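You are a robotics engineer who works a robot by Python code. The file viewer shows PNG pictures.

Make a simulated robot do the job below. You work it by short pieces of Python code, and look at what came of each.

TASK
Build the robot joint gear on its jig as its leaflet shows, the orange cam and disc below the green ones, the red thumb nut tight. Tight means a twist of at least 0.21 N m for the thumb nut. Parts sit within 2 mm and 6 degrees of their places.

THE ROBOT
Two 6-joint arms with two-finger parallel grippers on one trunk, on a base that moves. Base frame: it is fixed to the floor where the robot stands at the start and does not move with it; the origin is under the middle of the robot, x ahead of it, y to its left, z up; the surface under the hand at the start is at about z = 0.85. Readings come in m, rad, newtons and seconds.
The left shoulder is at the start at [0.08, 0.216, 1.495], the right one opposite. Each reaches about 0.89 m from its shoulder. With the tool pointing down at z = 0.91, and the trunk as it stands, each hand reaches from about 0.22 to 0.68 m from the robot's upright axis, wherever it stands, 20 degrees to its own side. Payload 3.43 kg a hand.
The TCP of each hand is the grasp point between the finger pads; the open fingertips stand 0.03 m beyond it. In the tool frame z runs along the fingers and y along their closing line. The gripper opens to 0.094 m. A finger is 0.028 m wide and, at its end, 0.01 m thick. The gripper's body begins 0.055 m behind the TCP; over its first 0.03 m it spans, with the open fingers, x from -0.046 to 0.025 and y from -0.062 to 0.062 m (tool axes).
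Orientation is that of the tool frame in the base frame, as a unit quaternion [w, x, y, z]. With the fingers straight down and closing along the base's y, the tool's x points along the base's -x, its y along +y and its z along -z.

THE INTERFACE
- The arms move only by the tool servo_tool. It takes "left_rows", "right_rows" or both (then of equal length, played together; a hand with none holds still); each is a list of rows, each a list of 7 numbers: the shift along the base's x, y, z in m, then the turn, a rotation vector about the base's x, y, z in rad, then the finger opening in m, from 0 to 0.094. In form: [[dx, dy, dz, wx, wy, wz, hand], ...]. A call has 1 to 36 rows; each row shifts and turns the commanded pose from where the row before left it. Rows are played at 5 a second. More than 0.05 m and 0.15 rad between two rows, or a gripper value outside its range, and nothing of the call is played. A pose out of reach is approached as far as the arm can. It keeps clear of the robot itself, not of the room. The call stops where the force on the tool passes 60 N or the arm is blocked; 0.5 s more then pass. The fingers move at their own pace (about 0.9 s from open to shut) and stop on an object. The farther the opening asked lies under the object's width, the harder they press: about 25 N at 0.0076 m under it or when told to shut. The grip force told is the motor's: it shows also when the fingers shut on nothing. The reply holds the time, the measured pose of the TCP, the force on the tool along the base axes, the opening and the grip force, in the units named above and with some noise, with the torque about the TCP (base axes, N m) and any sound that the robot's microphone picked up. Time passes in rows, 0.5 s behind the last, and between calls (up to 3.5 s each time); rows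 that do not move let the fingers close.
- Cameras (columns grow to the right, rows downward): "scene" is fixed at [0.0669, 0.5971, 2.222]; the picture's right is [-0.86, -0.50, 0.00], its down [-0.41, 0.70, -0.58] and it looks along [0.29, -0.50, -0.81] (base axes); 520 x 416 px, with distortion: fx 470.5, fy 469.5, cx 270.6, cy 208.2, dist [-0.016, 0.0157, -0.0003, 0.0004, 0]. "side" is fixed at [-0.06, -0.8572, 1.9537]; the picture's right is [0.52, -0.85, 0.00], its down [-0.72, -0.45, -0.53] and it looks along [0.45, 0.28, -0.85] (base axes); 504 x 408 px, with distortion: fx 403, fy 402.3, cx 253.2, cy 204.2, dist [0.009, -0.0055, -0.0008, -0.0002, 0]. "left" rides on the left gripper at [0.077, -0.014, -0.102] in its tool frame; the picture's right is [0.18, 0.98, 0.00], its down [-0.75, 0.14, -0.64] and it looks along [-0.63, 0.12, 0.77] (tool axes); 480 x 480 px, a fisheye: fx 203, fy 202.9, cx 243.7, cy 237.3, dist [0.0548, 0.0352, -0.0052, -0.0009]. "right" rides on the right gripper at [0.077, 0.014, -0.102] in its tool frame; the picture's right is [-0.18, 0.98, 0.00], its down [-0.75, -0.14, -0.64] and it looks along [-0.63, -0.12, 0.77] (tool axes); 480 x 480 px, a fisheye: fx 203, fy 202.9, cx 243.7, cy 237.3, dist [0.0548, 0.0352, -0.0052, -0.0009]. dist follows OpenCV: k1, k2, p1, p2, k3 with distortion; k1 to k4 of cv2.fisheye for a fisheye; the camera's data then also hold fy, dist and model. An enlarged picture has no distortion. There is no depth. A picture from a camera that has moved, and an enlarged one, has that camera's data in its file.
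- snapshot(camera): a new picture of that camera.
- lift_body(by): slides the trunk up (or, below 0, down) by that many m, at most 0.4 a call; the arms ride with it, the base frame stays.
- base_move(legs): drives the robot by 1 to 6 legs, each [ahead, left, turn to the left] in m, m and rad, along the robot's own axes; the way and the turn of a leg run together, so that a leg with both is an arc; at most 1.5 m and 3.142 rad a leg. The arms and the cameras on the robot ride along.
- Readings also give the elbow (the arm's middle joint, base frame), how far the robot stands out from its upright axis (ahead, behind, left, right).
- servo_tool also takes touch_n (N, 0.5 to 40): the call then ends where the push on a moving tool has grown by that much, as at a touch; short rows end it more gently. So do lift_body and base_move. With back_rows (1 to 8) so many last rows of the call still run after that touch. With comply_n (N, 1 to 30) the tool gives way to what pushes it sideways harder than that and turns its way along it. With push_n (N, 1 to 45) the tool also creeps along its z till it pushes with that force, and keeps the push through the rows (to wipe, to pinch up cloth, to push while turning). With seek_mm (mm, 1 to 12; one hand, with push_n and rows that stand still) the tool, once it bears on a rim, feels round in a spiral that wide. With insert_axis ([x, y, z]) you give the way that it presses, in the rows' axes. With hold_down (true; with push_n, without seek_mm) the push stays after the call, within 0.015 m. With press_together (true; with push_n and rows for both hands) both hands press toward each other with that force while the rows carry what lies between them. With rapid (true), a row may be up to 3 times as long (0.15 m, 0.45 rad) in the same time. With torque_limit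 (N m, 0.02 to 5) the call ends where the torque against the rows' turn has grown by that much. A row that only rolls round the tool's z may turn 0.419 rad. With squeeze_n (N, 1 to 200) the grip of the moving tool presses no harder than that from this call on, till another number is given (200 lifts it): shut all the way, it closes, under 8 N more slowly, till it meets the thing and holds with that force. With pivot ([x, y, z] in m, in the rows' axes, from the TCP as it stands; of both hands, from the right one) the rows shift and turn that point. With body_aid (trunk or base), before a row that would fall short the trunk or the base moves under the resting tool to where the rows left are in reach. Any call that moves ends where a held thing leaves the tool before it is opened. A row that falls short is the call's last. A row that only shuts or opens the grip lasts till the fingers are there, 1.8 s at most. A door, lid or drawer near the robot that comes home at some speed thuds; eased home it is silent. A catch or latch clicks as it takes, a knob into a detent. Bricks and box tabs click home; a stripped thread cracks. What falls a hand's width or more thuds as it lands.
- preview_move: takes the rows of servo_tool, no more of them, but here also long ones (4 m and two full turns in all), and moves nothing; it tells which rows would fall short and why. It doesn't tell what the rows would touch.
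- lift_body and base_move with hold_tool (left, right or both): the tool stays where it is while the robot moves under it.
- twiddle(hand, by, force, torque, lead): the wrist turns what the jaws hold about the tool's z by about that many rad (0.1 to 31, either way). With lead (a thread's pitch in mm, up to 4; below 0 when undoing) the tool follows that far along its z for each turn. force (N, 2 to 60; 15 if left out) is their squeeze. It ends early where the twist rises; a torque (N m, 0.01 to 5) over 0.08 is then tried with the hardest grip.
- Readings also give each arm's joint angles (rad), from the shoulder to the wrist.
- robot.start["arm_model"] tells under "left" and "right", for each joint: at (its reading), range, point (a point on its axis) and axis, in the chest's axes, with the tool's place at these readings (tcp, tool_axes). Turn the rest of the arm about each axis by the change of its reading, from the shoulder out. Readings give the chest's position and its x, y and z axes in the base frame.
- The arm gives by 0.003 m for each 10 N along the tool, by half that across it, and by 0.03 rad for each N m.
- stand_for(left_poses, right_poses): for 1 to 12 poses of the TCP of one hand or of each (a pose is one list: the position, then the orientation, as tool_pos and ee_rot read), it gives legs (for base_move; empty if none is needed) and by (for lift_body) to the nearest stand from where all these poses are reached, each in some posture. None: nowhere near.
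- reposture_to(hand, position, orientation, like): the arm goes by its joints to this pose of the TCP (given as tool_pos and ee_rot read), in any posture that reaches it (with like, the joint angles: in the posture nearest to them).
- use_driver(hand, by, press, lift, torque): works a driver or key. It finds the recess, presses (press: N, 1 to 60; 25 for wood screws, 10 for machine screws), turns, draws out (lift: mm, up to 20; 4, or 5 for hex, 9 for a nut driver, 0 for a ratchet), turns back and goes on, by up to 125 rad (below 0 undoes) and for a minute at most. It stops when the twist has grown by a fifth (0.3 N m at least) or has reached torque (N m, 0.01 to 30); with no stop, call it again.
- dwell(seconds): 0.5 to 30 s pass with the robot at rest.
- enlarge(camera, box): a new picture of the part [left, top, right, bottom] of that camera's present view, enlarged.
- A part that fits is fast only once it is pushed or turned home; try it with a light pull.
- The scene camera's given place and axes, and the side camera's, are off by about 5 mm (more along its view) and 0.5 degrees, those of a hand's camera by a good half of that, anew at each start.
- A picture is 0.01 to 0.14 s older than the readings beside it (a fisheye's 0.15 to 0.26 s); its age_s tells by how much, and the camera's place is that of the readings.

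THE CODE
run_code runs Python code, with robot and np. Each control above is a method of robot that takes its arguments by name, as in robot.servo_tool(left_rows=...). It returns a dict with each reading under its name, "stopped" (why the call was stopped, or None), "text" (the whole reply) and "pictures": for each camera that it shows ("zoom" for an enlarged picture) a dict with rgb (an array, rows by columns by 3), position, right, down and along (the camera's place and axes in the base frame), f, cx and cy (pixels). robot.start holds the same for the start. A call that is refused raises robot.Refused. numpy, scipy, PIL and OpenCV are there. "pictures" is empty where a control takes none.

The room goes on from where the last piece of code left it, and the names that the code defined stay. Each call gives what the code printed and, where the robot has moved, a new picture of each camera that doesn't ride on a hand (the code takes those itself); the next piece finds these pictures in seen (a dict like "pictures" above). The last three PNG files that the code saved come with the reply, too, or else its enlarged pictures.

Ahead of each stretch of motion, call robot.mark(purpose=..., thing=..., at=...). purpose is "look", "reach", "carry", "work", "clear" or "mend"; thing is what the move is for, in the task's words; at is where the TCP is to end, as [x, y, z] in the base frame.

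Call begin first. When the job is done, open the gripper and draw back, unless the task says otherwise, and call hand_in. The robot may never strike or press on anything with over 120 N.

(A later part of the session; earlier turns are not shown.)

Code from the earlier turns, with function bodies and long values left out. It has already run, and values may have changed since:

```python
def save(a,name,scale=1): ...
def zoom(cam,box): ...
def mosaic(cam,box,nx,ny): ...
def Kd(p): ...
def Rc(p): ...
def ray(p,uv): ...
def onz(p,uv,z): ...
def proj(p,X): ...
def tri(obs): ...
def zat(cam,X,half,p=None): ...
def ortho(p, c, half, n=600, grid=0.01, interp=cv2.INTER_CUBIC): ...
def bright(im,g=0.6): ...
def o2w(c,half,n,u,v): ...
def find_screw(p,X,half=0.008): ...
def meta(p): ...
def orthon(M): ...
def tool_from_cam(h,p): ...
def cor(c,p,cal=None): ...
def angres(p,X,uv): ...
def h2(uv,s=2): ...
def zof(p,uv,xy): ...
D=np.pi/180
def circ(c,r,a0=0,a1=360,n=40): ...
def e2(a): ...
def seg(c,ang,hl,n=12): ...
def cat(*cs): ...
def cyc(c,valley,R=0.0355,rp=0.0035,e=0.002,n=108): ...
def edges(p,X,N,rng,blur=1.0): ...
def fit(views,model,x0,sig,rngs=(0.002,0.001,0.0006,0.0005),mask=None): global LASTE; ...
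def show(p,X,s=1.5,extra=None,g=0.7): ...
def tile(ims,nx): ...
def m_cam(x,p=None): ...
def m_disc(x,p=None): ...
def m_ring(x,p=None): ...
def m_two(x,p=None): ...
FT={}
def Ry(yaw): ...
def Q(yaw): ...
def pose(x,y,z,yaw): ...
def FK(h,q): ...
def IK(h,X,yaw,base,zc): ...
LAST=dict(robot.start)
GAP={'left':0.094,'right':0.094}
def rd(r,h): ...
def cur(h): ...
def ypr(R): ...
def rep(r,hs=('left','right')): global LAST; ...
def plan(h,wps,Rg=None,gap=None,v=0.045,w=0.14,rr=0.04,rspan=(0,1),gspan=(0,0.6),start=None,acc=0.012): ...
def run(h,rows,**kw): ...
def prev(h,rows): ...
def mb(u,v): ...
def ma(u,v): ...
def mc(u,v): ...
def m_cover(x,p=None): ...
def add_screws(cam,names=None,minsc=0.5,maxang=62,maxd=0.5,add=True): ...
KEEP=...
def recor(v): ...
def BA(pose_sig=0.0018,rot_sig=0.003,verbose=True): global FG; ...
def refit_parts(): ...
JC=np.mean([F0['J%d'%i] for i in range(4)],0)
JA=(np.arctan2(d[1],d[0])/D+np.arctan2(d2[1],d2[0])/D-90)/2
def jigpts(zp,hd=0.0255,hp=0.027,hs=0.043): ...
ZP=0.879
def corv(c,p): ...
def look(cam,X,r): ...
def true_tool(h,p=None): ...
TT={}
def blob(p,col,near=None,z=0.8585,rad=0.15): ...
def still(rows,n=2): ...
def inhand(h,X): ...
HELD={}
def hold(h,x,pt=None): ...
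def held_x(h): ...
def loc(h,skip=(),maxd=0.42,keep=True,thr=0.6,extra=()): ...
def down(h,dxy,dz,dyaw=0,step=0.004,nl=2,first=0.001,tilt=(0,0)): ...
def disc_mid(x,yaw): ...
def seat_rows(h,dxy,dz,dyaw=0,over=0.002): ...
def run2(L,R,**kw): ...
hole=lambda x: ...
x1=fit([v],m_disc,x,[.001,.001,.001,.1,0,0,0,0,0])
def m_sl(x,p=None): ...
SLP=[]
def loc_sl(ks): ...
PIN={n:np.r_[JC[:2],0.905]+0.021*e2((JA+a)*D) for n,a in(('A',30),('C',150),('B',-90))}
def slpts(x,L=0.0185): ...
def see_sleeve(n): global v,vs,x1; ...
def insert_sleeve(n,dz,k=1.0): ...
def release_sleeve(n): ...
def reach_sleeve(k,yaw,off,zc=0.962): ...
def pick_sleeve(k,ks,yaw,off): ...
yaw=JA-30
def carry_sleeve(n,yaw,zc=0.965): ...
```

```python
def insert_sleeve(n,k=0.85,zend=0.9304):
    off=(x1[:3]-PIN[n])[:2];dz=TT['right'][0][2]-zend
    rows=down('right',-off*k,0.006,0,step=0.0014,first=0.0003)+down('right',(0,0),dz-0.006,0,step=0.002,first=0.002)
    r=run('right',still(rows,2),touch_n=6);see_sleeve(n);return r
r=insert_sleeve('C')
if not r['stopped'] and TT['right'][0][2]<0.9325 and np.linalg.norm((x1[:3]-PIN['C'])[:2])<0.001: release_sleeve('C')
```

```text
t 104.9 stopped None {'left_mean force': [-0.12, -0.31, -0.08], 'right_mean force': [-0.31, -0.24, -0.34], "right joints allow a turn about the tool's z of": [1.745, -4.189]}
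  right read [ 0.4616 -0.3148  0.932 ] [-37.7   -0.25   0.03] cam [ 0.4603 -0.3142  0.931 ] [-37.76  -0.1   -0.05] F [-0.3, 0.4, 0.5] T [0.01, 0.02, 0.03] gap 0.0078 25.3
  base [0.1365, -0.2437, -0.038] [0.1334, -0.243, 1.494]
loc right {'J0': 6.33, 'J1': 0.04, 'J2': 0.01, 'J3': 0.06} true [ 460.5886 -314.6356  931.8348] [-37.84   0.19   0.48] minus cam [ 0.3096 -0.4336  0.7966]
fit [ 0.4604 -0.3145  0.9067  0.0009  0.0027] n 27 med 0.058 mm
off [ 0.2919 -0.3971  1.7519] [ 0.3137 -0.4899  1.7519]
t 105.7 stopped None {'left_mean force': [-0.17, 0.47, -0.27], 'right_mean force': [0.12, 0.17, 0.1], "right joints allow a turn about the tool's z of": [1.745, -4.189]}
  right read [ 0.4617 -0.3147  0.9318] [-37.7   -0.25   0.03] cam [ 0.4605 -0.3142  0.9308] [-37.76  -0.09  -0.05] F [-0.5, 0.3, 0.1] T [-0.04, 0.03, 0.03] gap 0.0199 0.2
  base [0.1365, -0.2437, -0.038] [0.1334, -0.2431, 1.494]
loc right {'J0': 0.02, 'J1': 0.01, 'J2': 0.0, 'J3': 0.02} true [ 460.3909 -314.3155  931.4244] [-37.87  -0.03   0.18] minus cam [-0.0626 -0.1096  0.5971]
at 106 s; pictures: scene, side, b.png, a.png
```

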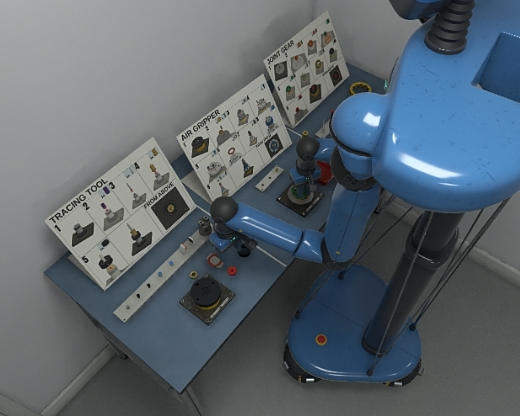

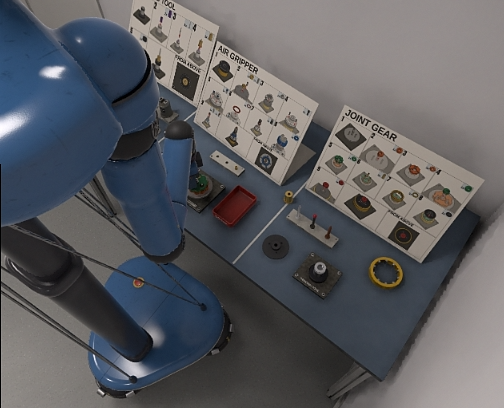

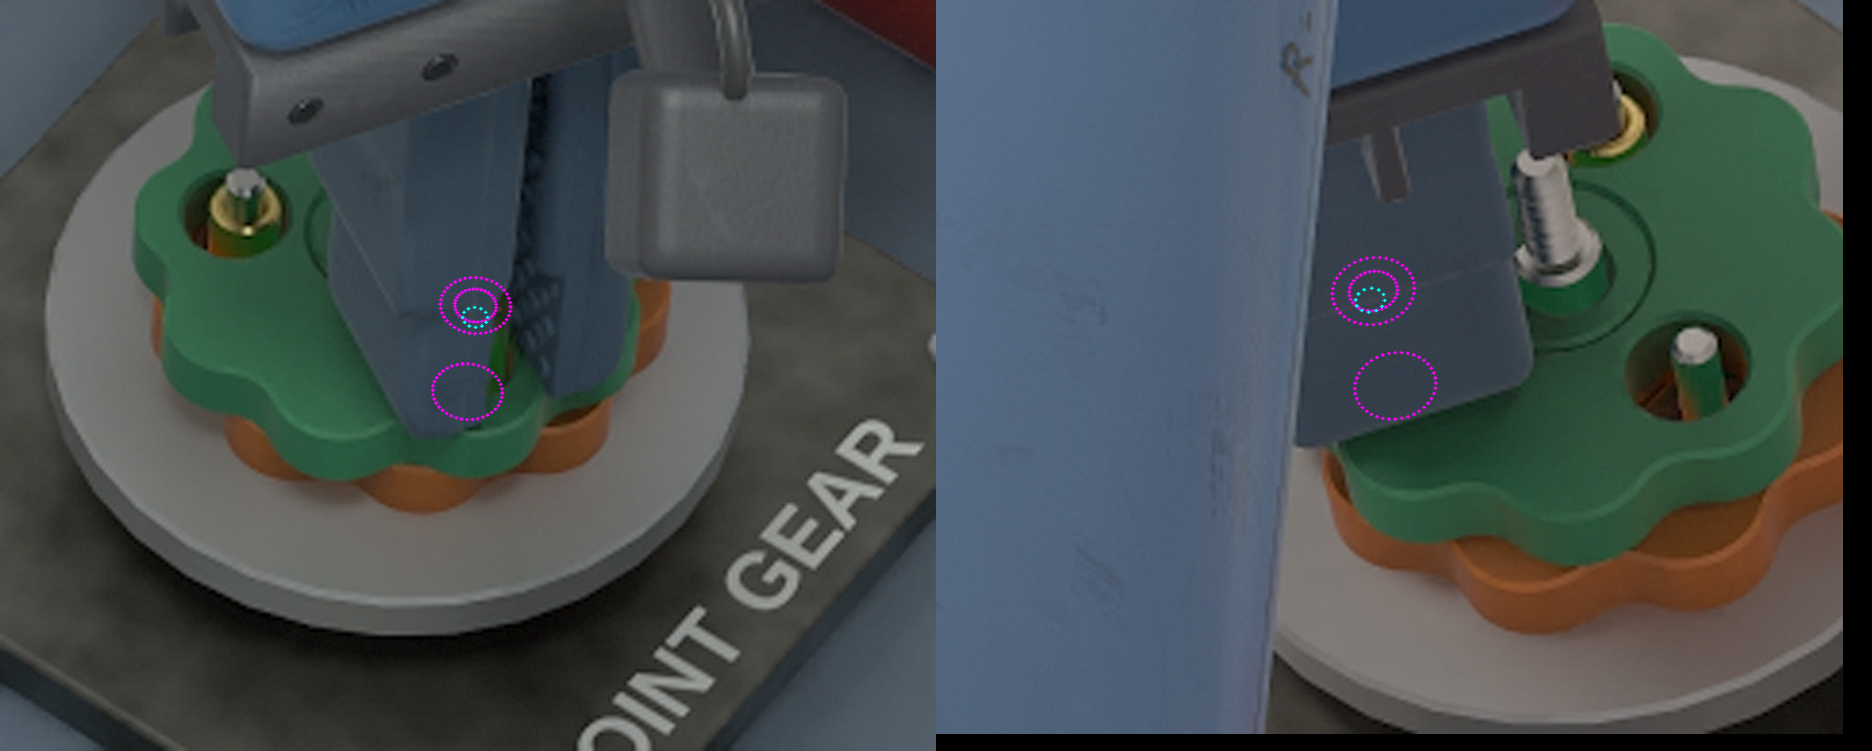

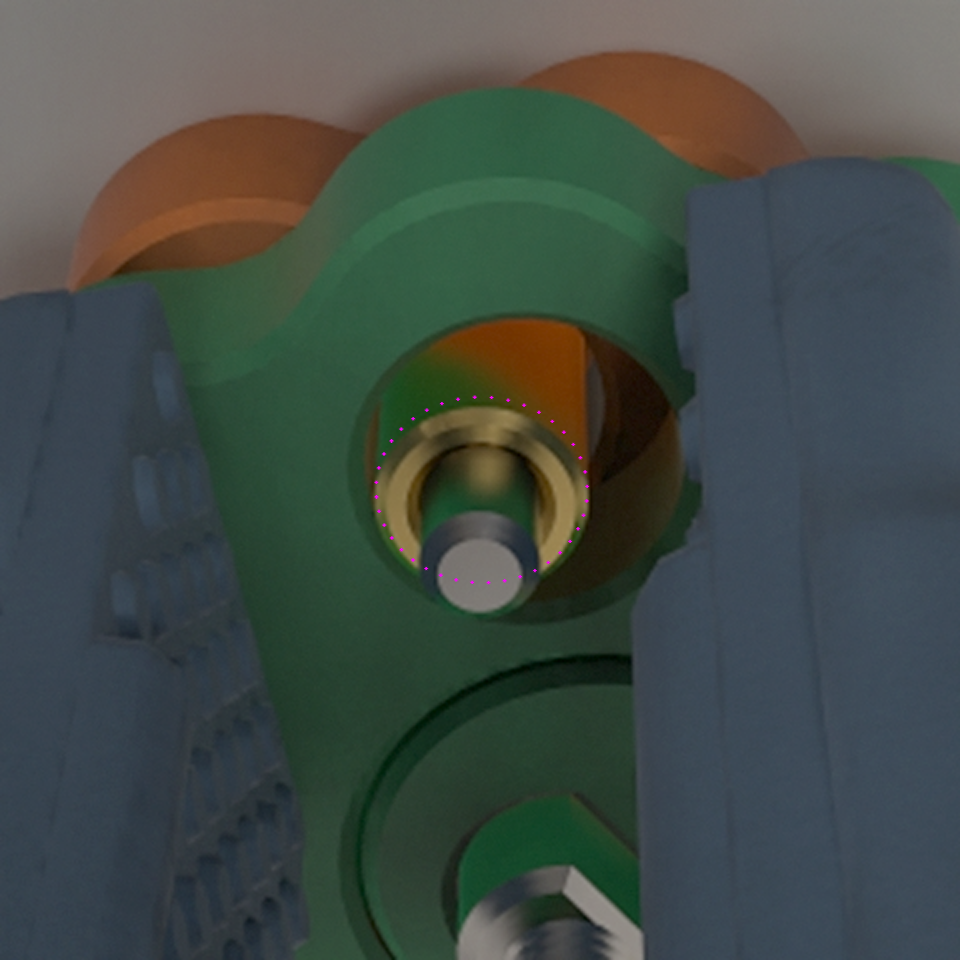

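```python
yaw=-65
reach_sleeve(2,yaw,0.007,zc=0.976);pick_sleeve(2,[2],yaw,0.007)
assert 0.007<LAST['right_finger_gap']<0.0095
carry_sleeve('B',yaw,0.968)
```

```text
[[ 0.4604 -0.3143  0.9354]
 [ 0.4604 -0.3143  0.9474]
 [ 0.4606 -0.3144  0.9672]
 [ 0.4819 -0.3255  0.9716]
 [ 0.5079 -0.3391  0.9663]]
14 rows: every row is in reach
t 108.6 stopped None {'left_mean force': [0.19, -0.18, -0.38], 'right_mean force': [-0.38, 0.06, 0.29], "right joints allow a turn about the tool's z of": [1.571, -4.189]}
  right read [ 0.6138 -0.3945  0.9072] [-64.42   0.03  -0.26] cam [ 0.6135 -0.3945  0.9062] [-64.53  -0.08  -0.19] F [-0.3, 0.2, 0.3] T [-0.01, -0.01, -0.01] gap 0.0199 0.0
  base [0.1365, -0.2437, -0.038] [0.1337, -0.2431, 1.494]
loc right {'J0': 0.03, 'J1': 0.02, 'J3': 0.02} true [ 612.8395 -393.4294  908.0036] [-64.53  -0.    -0.34] minus cam [-0.681   1.0438  1.824 ]
fit [ 0.6098 -0.3873  0.8721  0.      0.0027] n 34 med 0.053 mm
t 109.9 stopped None {'left_mean force': [0.16, -0.19, -0.04], 'right_mean force': [-0.51, 0.02, -0.24], "right joints allow a turn about the tool's z of": [1.571, -4.189]}
  right read [ 0.6144 -0.3955  0.8971] [-64.42   0.03  -0.26] cam [ 0.6127 -0.3948  0.8972] [-64.43  -0.13  -0.27] F [0.4, 0.5, -0.5] T [0.0, 0.0, 0.03] gap 0.0199 0.1
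  base [0.1365, -0.2437, -0.038] [0.1335, -0.243, 1.494]
loc right {'J0': 0.0, 'J3': 0.0} true [ 612.0537 -394.9677  897.5056] [-64.53  -0.11  -0.31] minus cam [-0.6928 -0.1944  0.3052]
before grip [ 7.9993  1.2684 25.3073]
t 111.0 stopped None {'left_mean force': [0.0, 0.26, -0.02], 'right_mean force': [0.06, -0.43, -0.18], "right joints allow a turn about the tool's z of": [1.571, -4.189]}
  right read [ 0.6138 -0.394   0.8971] [-64.84  -0.04  -0.16] cam [ 0.6134 -0.3938  0.8956] [-65.04  -0.04  -0.28] F [-0.2, 0.5, 0.3] T [-0.02, 0.03, 0.0] gap 0.0079 24.5
  base [0.1365, -0.2437, -0.038] [0.1334, -0.2431, 1.494]
loc right {'J0': 0.0, 'J3': 0.0} true [ 613.2062 -394.2546  897.0578] [-65.04  -0.02  -0.3 ] minus cam [-0.1611 -0.4343  1.4686]
[ 7.7597 -0.2118 24.8687]
fit [ 0.6099 -0.3875  0.8721  0.      0.0027] n 33 med 0.026 mm
{'c': array([ 0.0076, -0.0001,  0.0249]), 'p': array([ 0.0076, -0.0001,  0.0249]), 'a': np.float64(65.03901915803355), 'x': array([ 0.6099, -0.3875,  0.8722,  0.    ,  0.0026])}
13 rows: every row is in reach
t 113.8 stopped None {'left_mean force': [0.18, 0.1, 0.28], 'right_mean force': [-0.24, 0.21, -0.13], "right joints allow a turn about the tool's z of": [1.396, -4.363]}
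  right read [ 0.4757 -0.3545  0.9538] [-64.84   0.03  -0.25] cam [ 0.4765 -0.3542  0.9525] [-64.91  -0.11  -0.27] F [-0.5, 0.8, 0.2] T [-0.02, 0.03, -0.02] gap 0.0079 24.7
  base [0.1365, -0.2437, -0.038] [0.1332, -0.2431, 1.494]
loc right {'J0': 0.04, 'J1': 0.02, 'J2': 0.02, 'J3': 0.04} true [ 475.6941 -354.484   953.9419] [-65.07   0.03  -0.14] minus cam [-0.7689 -0.331   1.4449]
fit [ 0.4723 -0.3476  0.9291 -0.0006  0.0027] n 33 med 0.064 mm
off [-1.4899  0.0637 24.0575] [-1.5322  0.1105 24.0575]
at 114 s; pictures: scene, side, c.png, a.png, b.png
```

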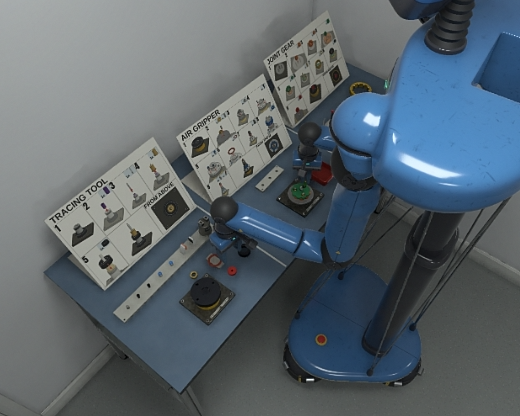

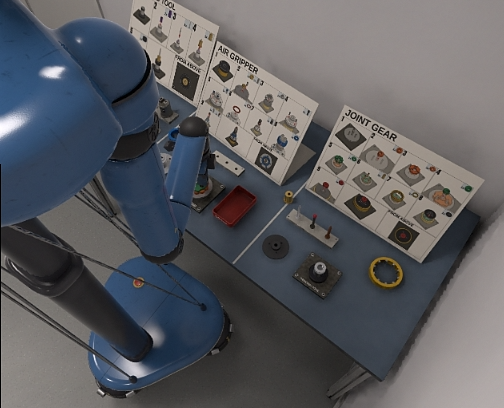

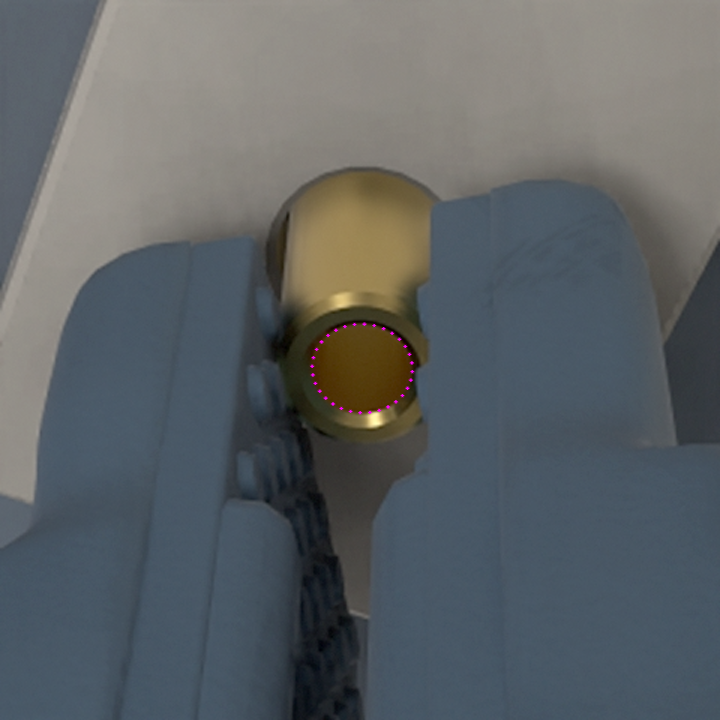

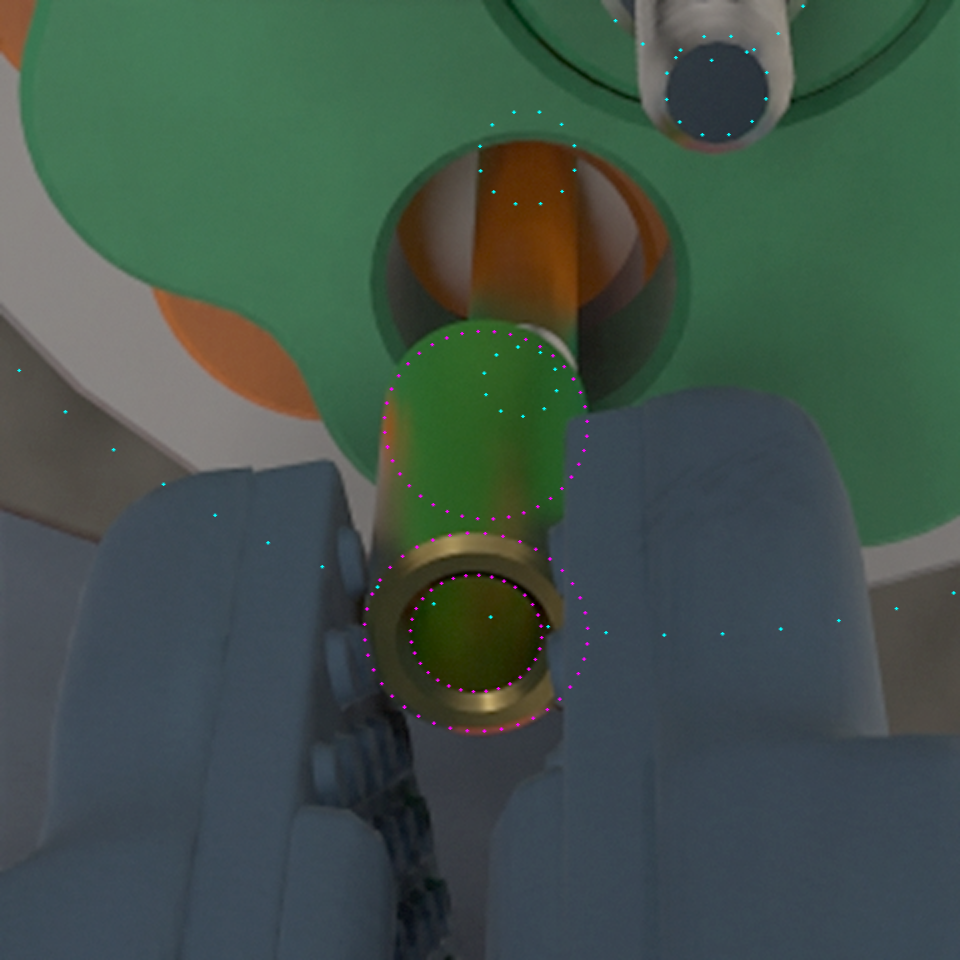

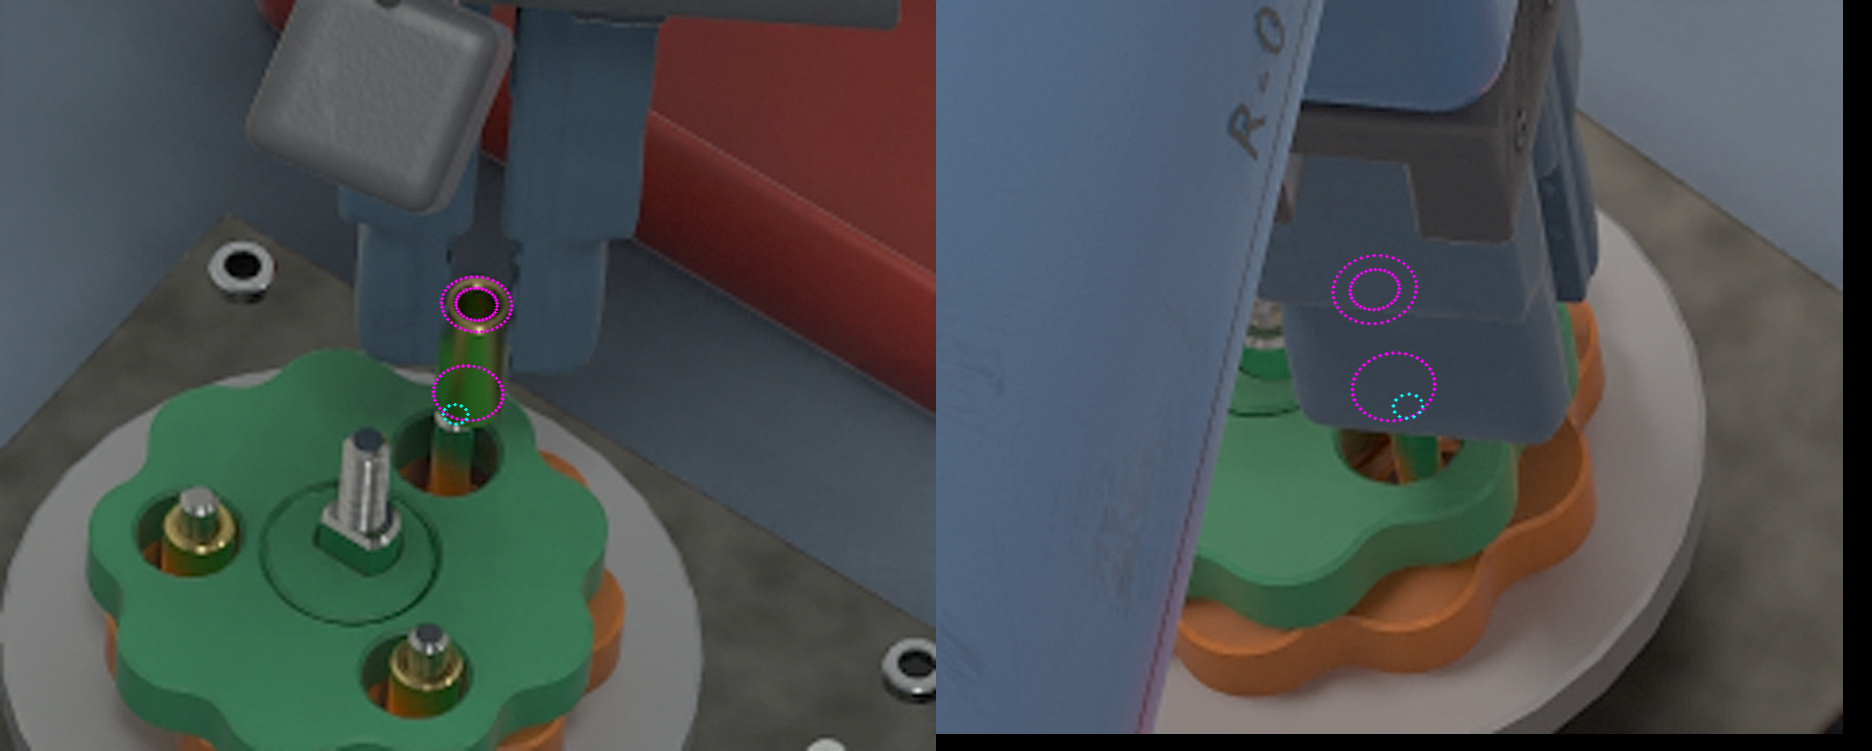

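```python
r=insert_sleeve('B')
if not r['stopped'] and TT['right'][0][2]<0.9325 and np.linalg.norm((x1[:3]-PIN['B'])[:2])<0.001: release_sleeve('B')
```

```text
t 115.9 stopped stopped in row 8 (right hand): the force on the tool changed by as much as was asked; the commanded pose now lies on the row's line, as far along as the tool got {"right joints allow a turn about the tool's z of": [1.396, -4.363], 'stopped in row 8 (right hand)': "the force on the tool changed by as much as was asked; the commanded pose now lies on the row's line, as far along as the tool got"}
  right read [ 0.4777 -0.355   0.9479] [-64.93   0.15  -0.45] cam [ 0.4789 -0.3539  0.9468] [-64.96   0.11  -0.43] F [-2.4, -0.8, -0.7] T [-0.05, 0.07, 0.02] gap 0.0079 24.8
  base [0.1365, -0.2437, -0.038] [0.1333, -0.2424, 1.495]
loc right {'J0': 0.03, 'J1': 0.02, 'J2': 0.0, 'J3': 0.02} true [ 477.8651 -354.4107  948.0611] [-65.02   0.27  -0.26] minus cam [-1.046  -0.5595  1.2287]
fit [ 0.4744 -0.3476  0.9232  0.0003  0.0027] n 34 med 0.065 mm
off [ 0.5728  0.0812 18.1761] [ 0.5333  0.1205 18.1761]
at 116 s; pictures: scene, side, a.png, b.png
```

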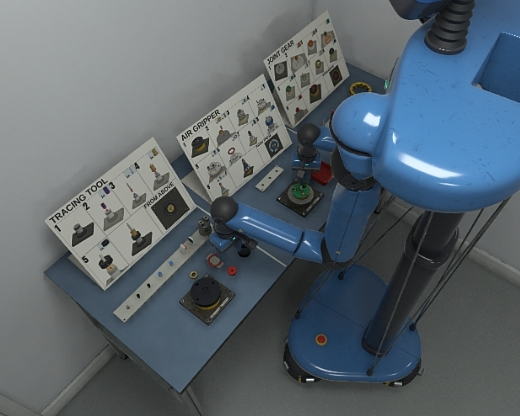

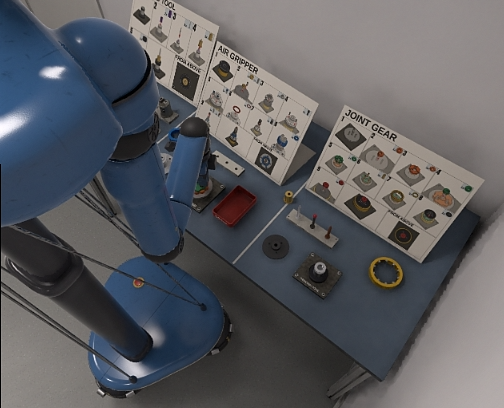

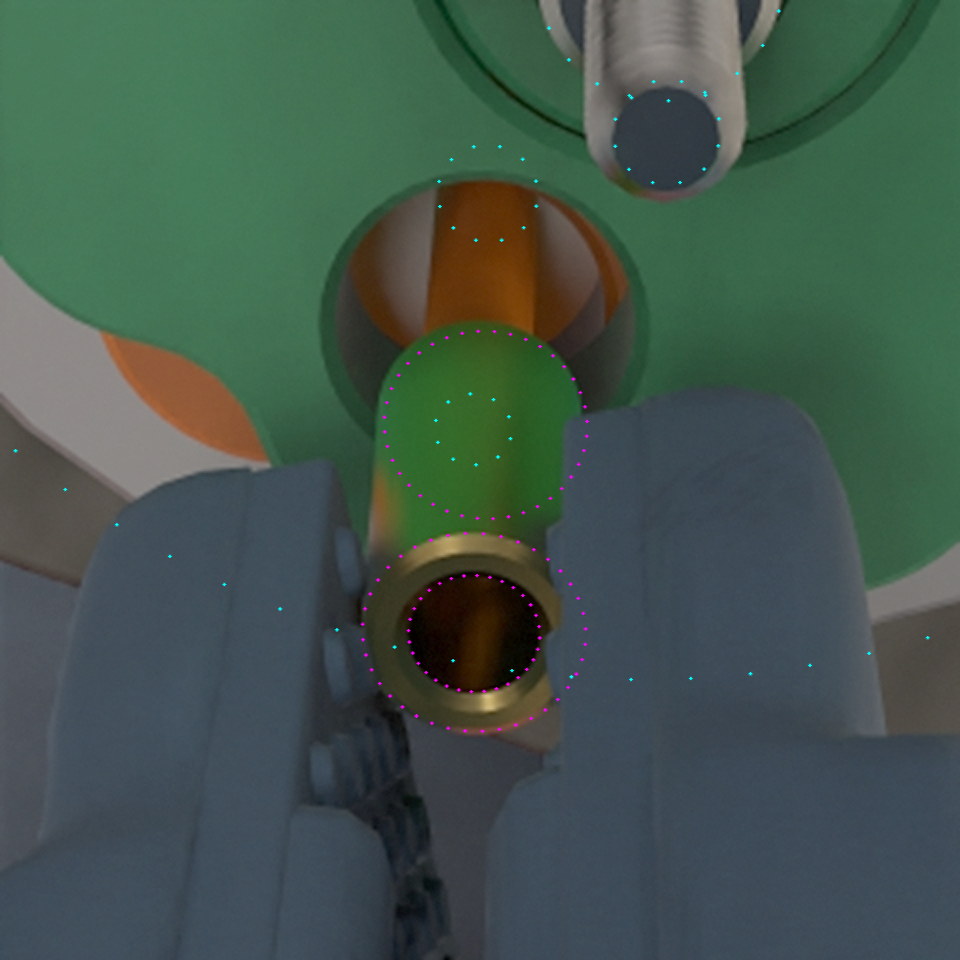

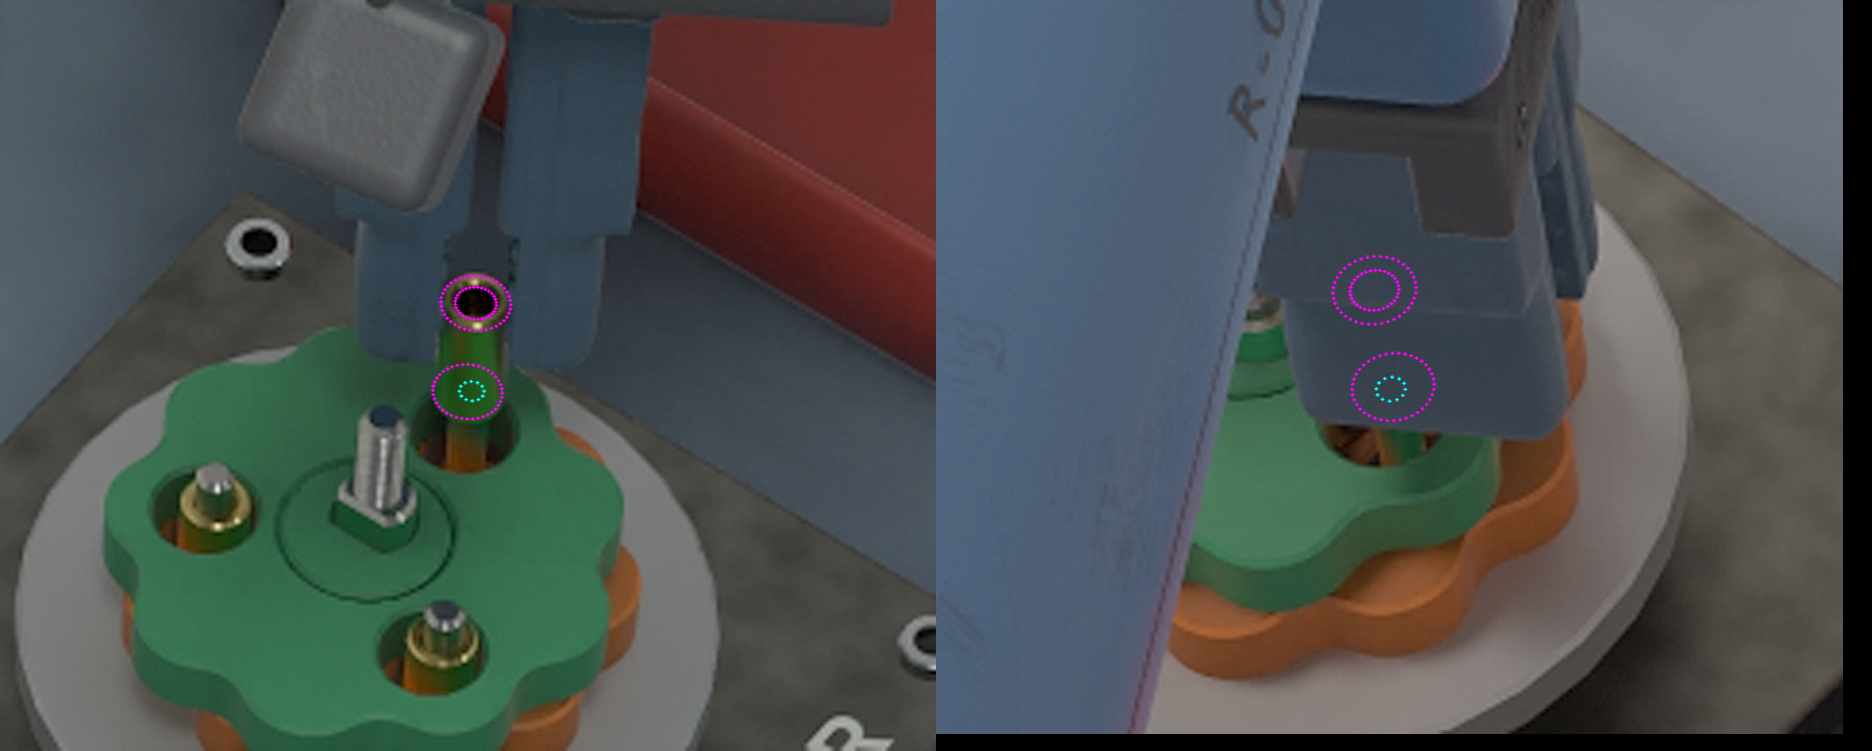

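```python
r=insert_sleeve('B',k=1.4)
if not r['stopped'] and TT['right'][0][2]<0.9325 and np.linalg.norm((x1[:3]-PIN['B'])[:2])<0.001: release_sleeve('B')
```

```text
t 118.9 stopped None {'left_mean force': [-0.43, -0.22, 0.33], 'right_mean force': [-2.62, -2.08, 1.29], "right joints allow a turn about the tool's z of": [1.396, -4.363]}
  right read [ 0.4785 -0.3548  0.9313] [-64.84   0.09  -0.35] cam [ 0.4782 -0.3534  0.9302] [-65.02   0.1   -0.33] F [-2.1, -2.1, 0.8] T [-0.02, 0.06, 0.03] gap 0.0079 24.9
  base [0.1365, -0.2437, -0.038] [0.1331, -0.2425, 1.495]
loc right {'J0': 0.02, 'J1': 0.01, 'J2': 0.01, 'J3': 0.03} true [ 477.616  -354.4804  931.182 ] [-65.02   0.16  -0.24] minus cam [-0.6275 -1.0884  0.9825]
fit [ 0.4742 -0.3478  0.9063  0.0004  0.0027] n 31 med 0.037 mm
off [0.3724 0.0206 1.2929] [ 0.3738 -0.0438  1.2929]
t 119.7 stopped None {'left_mean force': [0.02, 0.38, -0.14], 'right_mean force': [-1.05, -0.92, 0.35], "right joints allow a turn about the tool's z of": [1.396, -4.363]}
  right read [ 0.4793 -0.3535  0.9311] [-64.84  -0.35  -0.09] cam [ 0.4794 -0.3523  0.9298] [-64.85  -0.36  -0.05] F [0.5, 0.9, -0.3] T [-0.02, -0.01, 0.02] gap 0.02 0.1
  base [0.1366, -0.2437, -0.038] [0.1358, -0.2421, 1.4945]
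loc right {'J1': 0.01, 'J2': 0.01, 'J3': 0.01} true [ 478.5656 -353.8397  931.1658] [-64.98  -0.37  -0.03] minus cam [-0.8233 -1.4935  1.367 ]
at 120 s; pictures: scene, side, b.png, a.png
```

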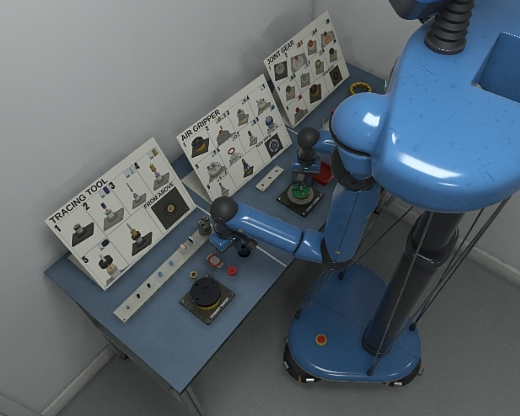

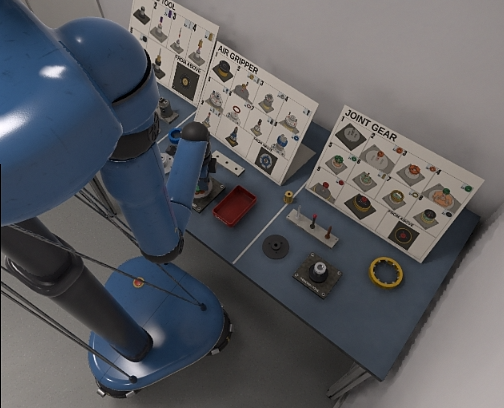

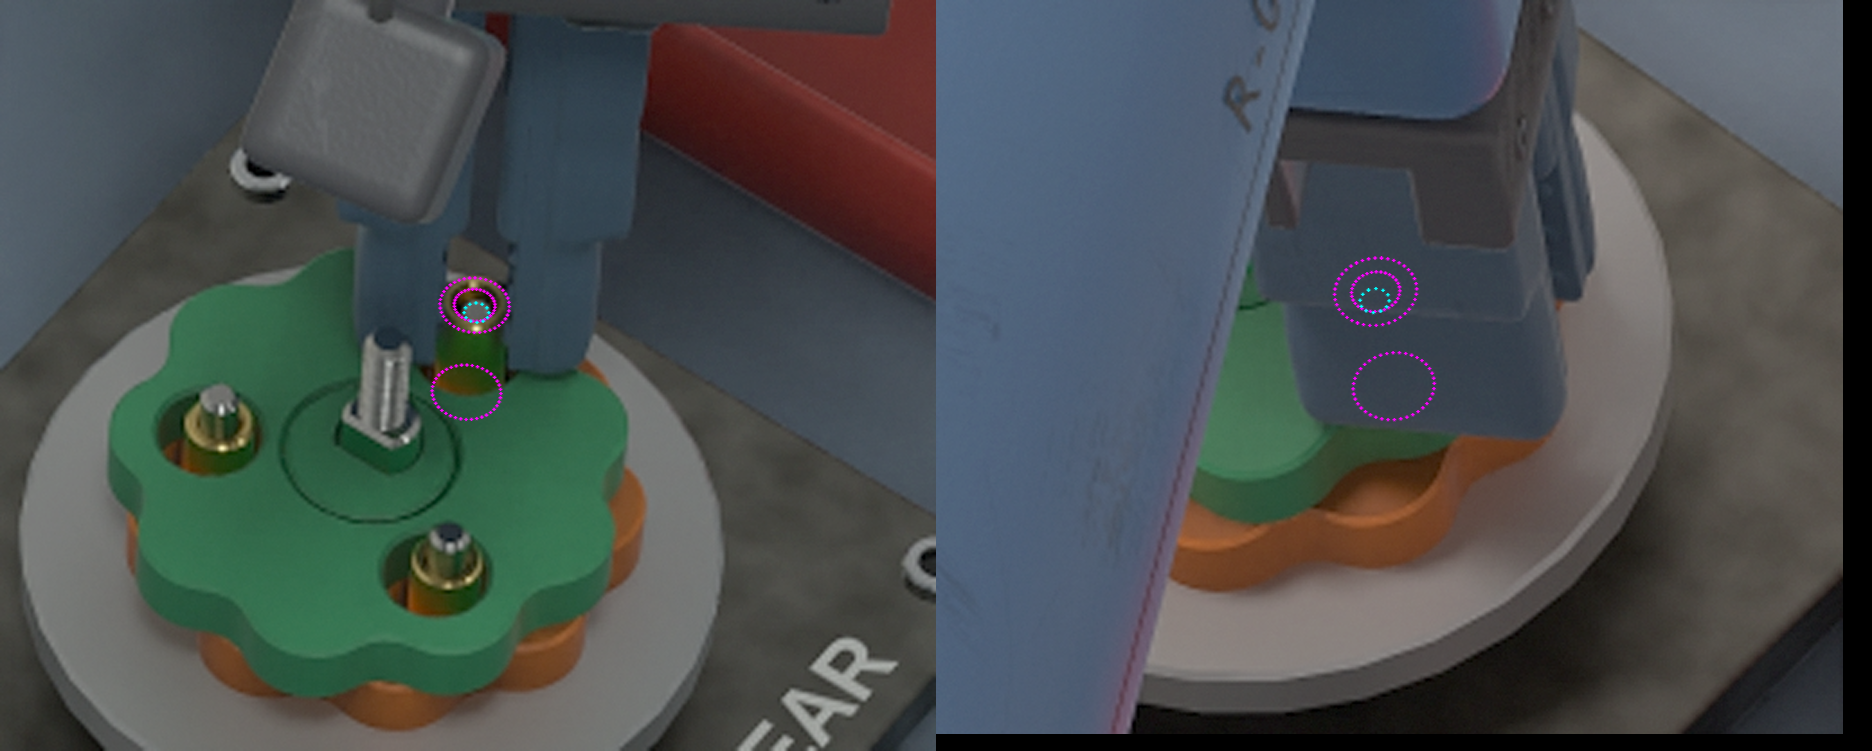

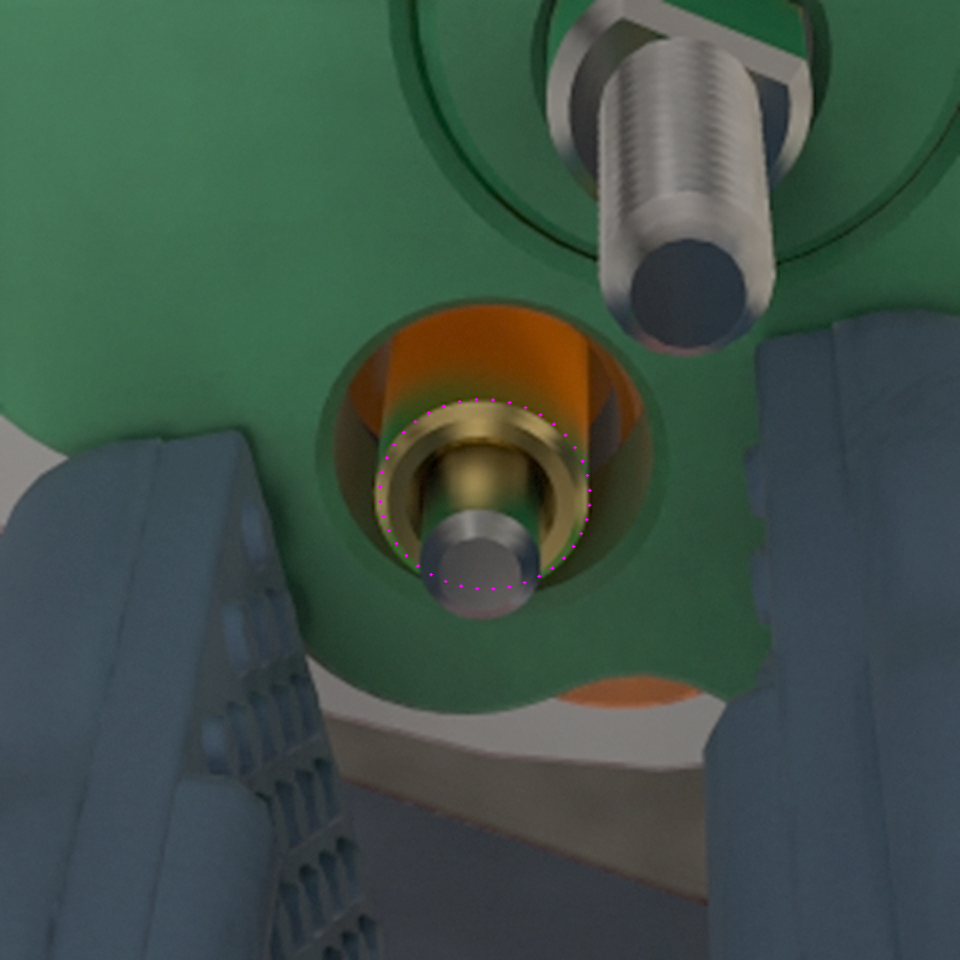

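```python
x=FT['ring'];v=look('side',x[:3],0.065);x=fit([v],m_ring,x,[.003,.003,0,.1,0,0,0,0]);FT['ring']=x
loc('left');xn=FT['nut'].copy();xn[:3]=[0.527,0.0505,0.8645];vn=look('left',xn[:3],0.03)
xn=fit([vn]+[recor(w) for w in KEEP['nut']],m_two,xn,[.003,.003,.003,.001,.001]);FT['nut']=xn;save(show(vn,m_two(xn)[0],1.5),'c.png')
assert np.linalg.norm(xn[:2]-TT['left'][0][:2])<0.004
yaw=-57.7;t=TT['right'][0];G=np.r_[x[:2],1.015]-0.03*e2(yaw*D)
rows=plan('right',[t+[0,0,0.06],[0.505,-0.50,0.995],[0.475,-0.72,1.005],G],yaw,gap=0.094,start=(t,Ry(-65)),rr=0.025,rspan=(0.2,0.9),gspan=(0.2,1))
assert 'every row' in prev('right',rows)
robot.mark(purpose='reach',thing='yellow ring',at=[*map(float,x[:2]),0.886])
r=run('right',rows)
vj=look('scene',[*JC[:2],0.89],0.055);save(show(vj,None,2),'a.png')
loc('right');v=look('right',x[:3],0.06);x2=fit([v],m_ring,x,[.003,.003,0,.1,0,0,0,0]);save(show(v,m_ring(x2)[0],1.5),'b.png')
```

```text
fit [ 0.5184 -0.9575  0.8682 -0.2939  0.046   0.036   0.0036  0.0374] n 179 med 0.049 mm
loc left {'W1': 0.0, 'W2': 0.0} true [ 525.5291   50.0283 1001.0602] [-15.08  -0.13   0.03] minus cam [-1.4572 -0.0589 -0.66  ]
fit [0.527  0.0509 0.8646 0.0148 0.0033] n 142 med 0.085 mm
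18 rows: every row is in reach
t 123.8 stopped None {"right joints allow a turn about the tool's z of": [2.967, -2.967]}
  right read [ 0.5037 -0.9312  1.0156] [-57.49  -0.16   0.05] cam [ 0.5025 -0.9309  1.0146] [-57.41  -0.29  -0.02] F [0.0, 0.1, 0.2] T [-0.05, 0.0, 0.0] gap 0.0941 0.1
  base [0.1365, -0.2437, -0.038] [0.1353, -0.2425, 1.4945]
loc right {'T0': 0.07, 'T1': 0.3, 'T2': 0.07} true [ 500.4116 -931.2848 1016.8368] [-57.4   -0.78   0.48] minus cam [-2.0933 -0.4278  2.2536]
fit [ 0.5187 -0.9574  0.8682 -0.2912  0.046   0.036   0.0036  0.0374] n 157 med 0.114 mm
at 124 s; pictures: scene, side, c.png, a.png, b.png
```

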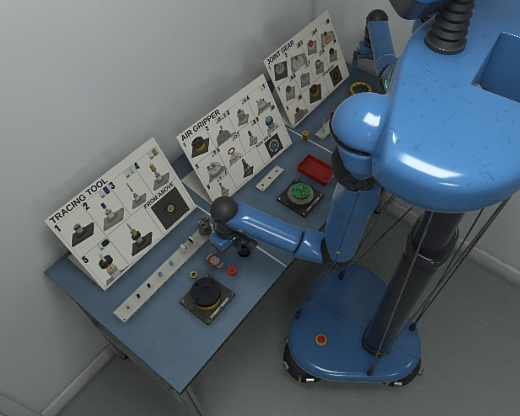

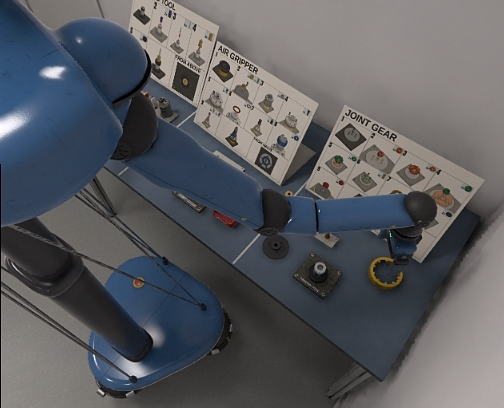

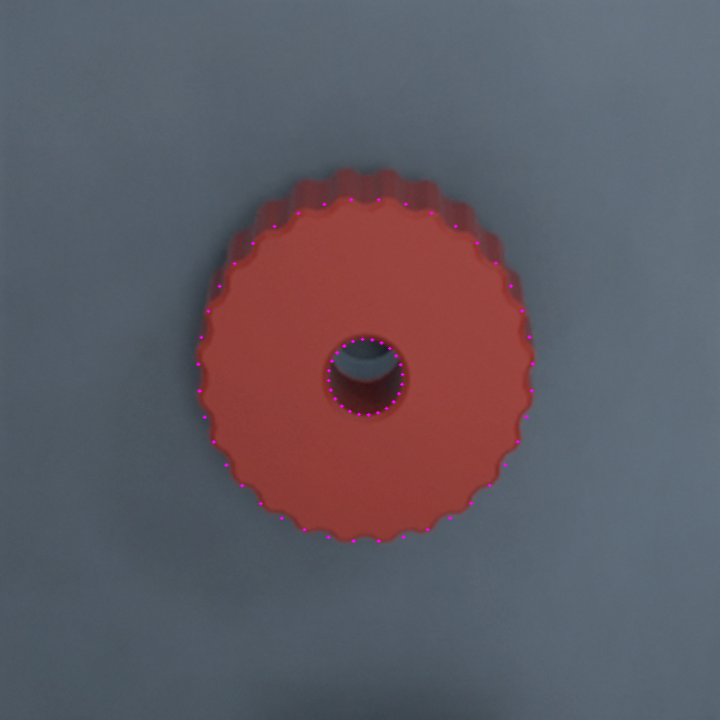

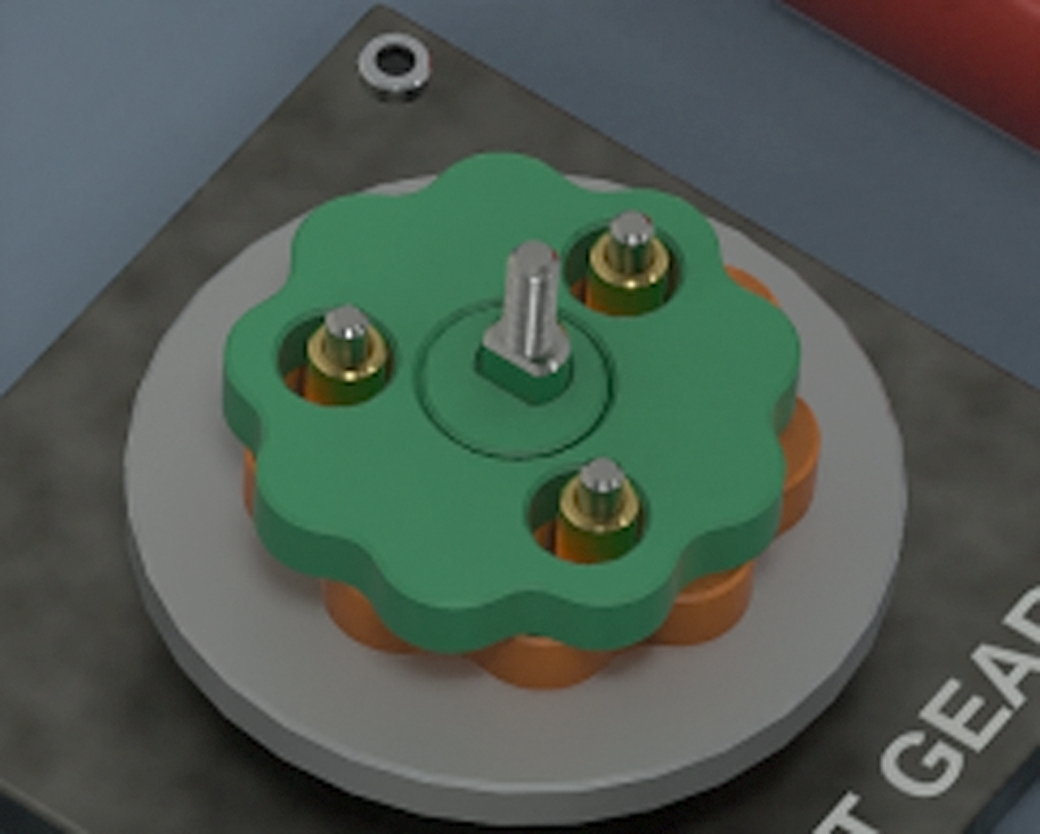

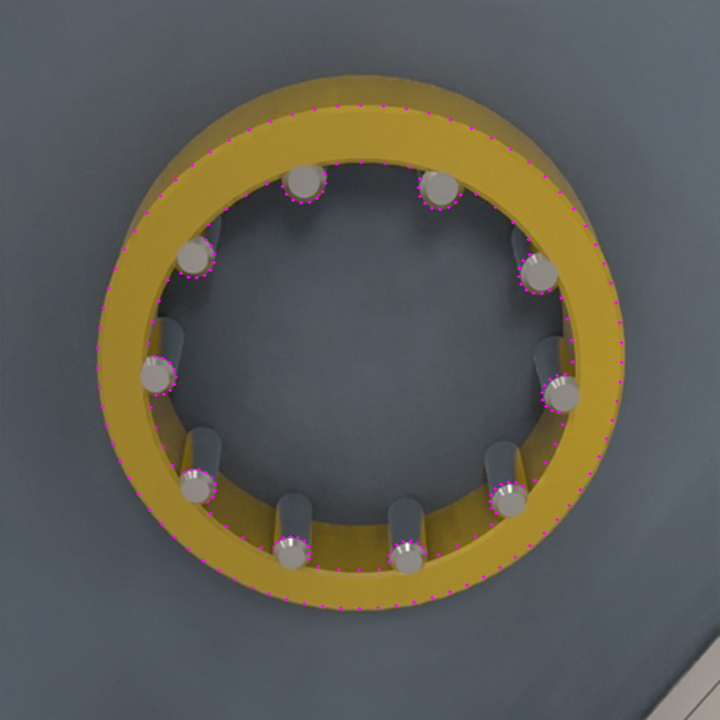

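```python
r=rep(robot.lift_body(by=-0.10));loc('right',keep=False);loc('left',keep=False)
v=look('right',x[:3],0.06);x2=fit([v],m_ring,x,[.003,.003,.003,.1,0,0,0,0]);save(show(v,m_ring(x2)[0],2),'b.png')
vn=look('left',xn[:3],0.03);xn2=fit([vn],m_two,xn,[.003,.003,0,0,0]);save(show(vn,m_two(xn2)[0],2,extra=circ(xn2[:3]-[0,0,0.011],0.0148)[0]),'c.png')
print(inhand('right',x2[:3]),inhand('left',xn2[:3]))
```

```text
t 125.5 stopped None {}
  left read [0.5259 0.049  0.9029] [-15.06  -0.11  -0.02] cam [0.5262 0.049  0.9017] [-15.07  -0.14  -0.07] F [0.3, -0.3, 0.1] T [-0.01, -0.03, 0.01] gap 0.0488 0.0
  right read [ 0.5022 -0.9311  0.9171] [-57.64  -0.2   -0.11] cam [ 0.5025 -0.9303  0.9153] [-57.46  -0.22  -0.12] F [-0.2, 0.0, -0.5] T [0.03, 0.03, 0.04] gap 0.0941 0.0
  base [0.1365, -0.2437, -0.038] [0.1341, -0.2428, 1.3945]
loc right {'T1': 0.0} true [ 502.3347 -930.7875  915.2627] [-57.46  -0.22  -0.13] minus cam [-0.1702 -0.5286 -0.0053]
loc left {'W1': 0.0, 'W2': 0.0} true [525.5581  49.5903 901.5826] [-15.09  -0.13  -0.06] minus cam [-0.6897  0.6178 -0.1218]
fit [ 0.5184 -0.957   0.8678 -0.292   0.046   0.036   0.0036  0.0374] n 194 med 0.071 mm
fit [0.5271 0.0507 0.8646 0.0148 0.0033] n 66 med 0.081 mm
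[-0.0305 -0.0007  0.0476] [-0.0011  0.0015  0.037 ]
at 126 s; pictures: scene, side, b.png, c.png
```

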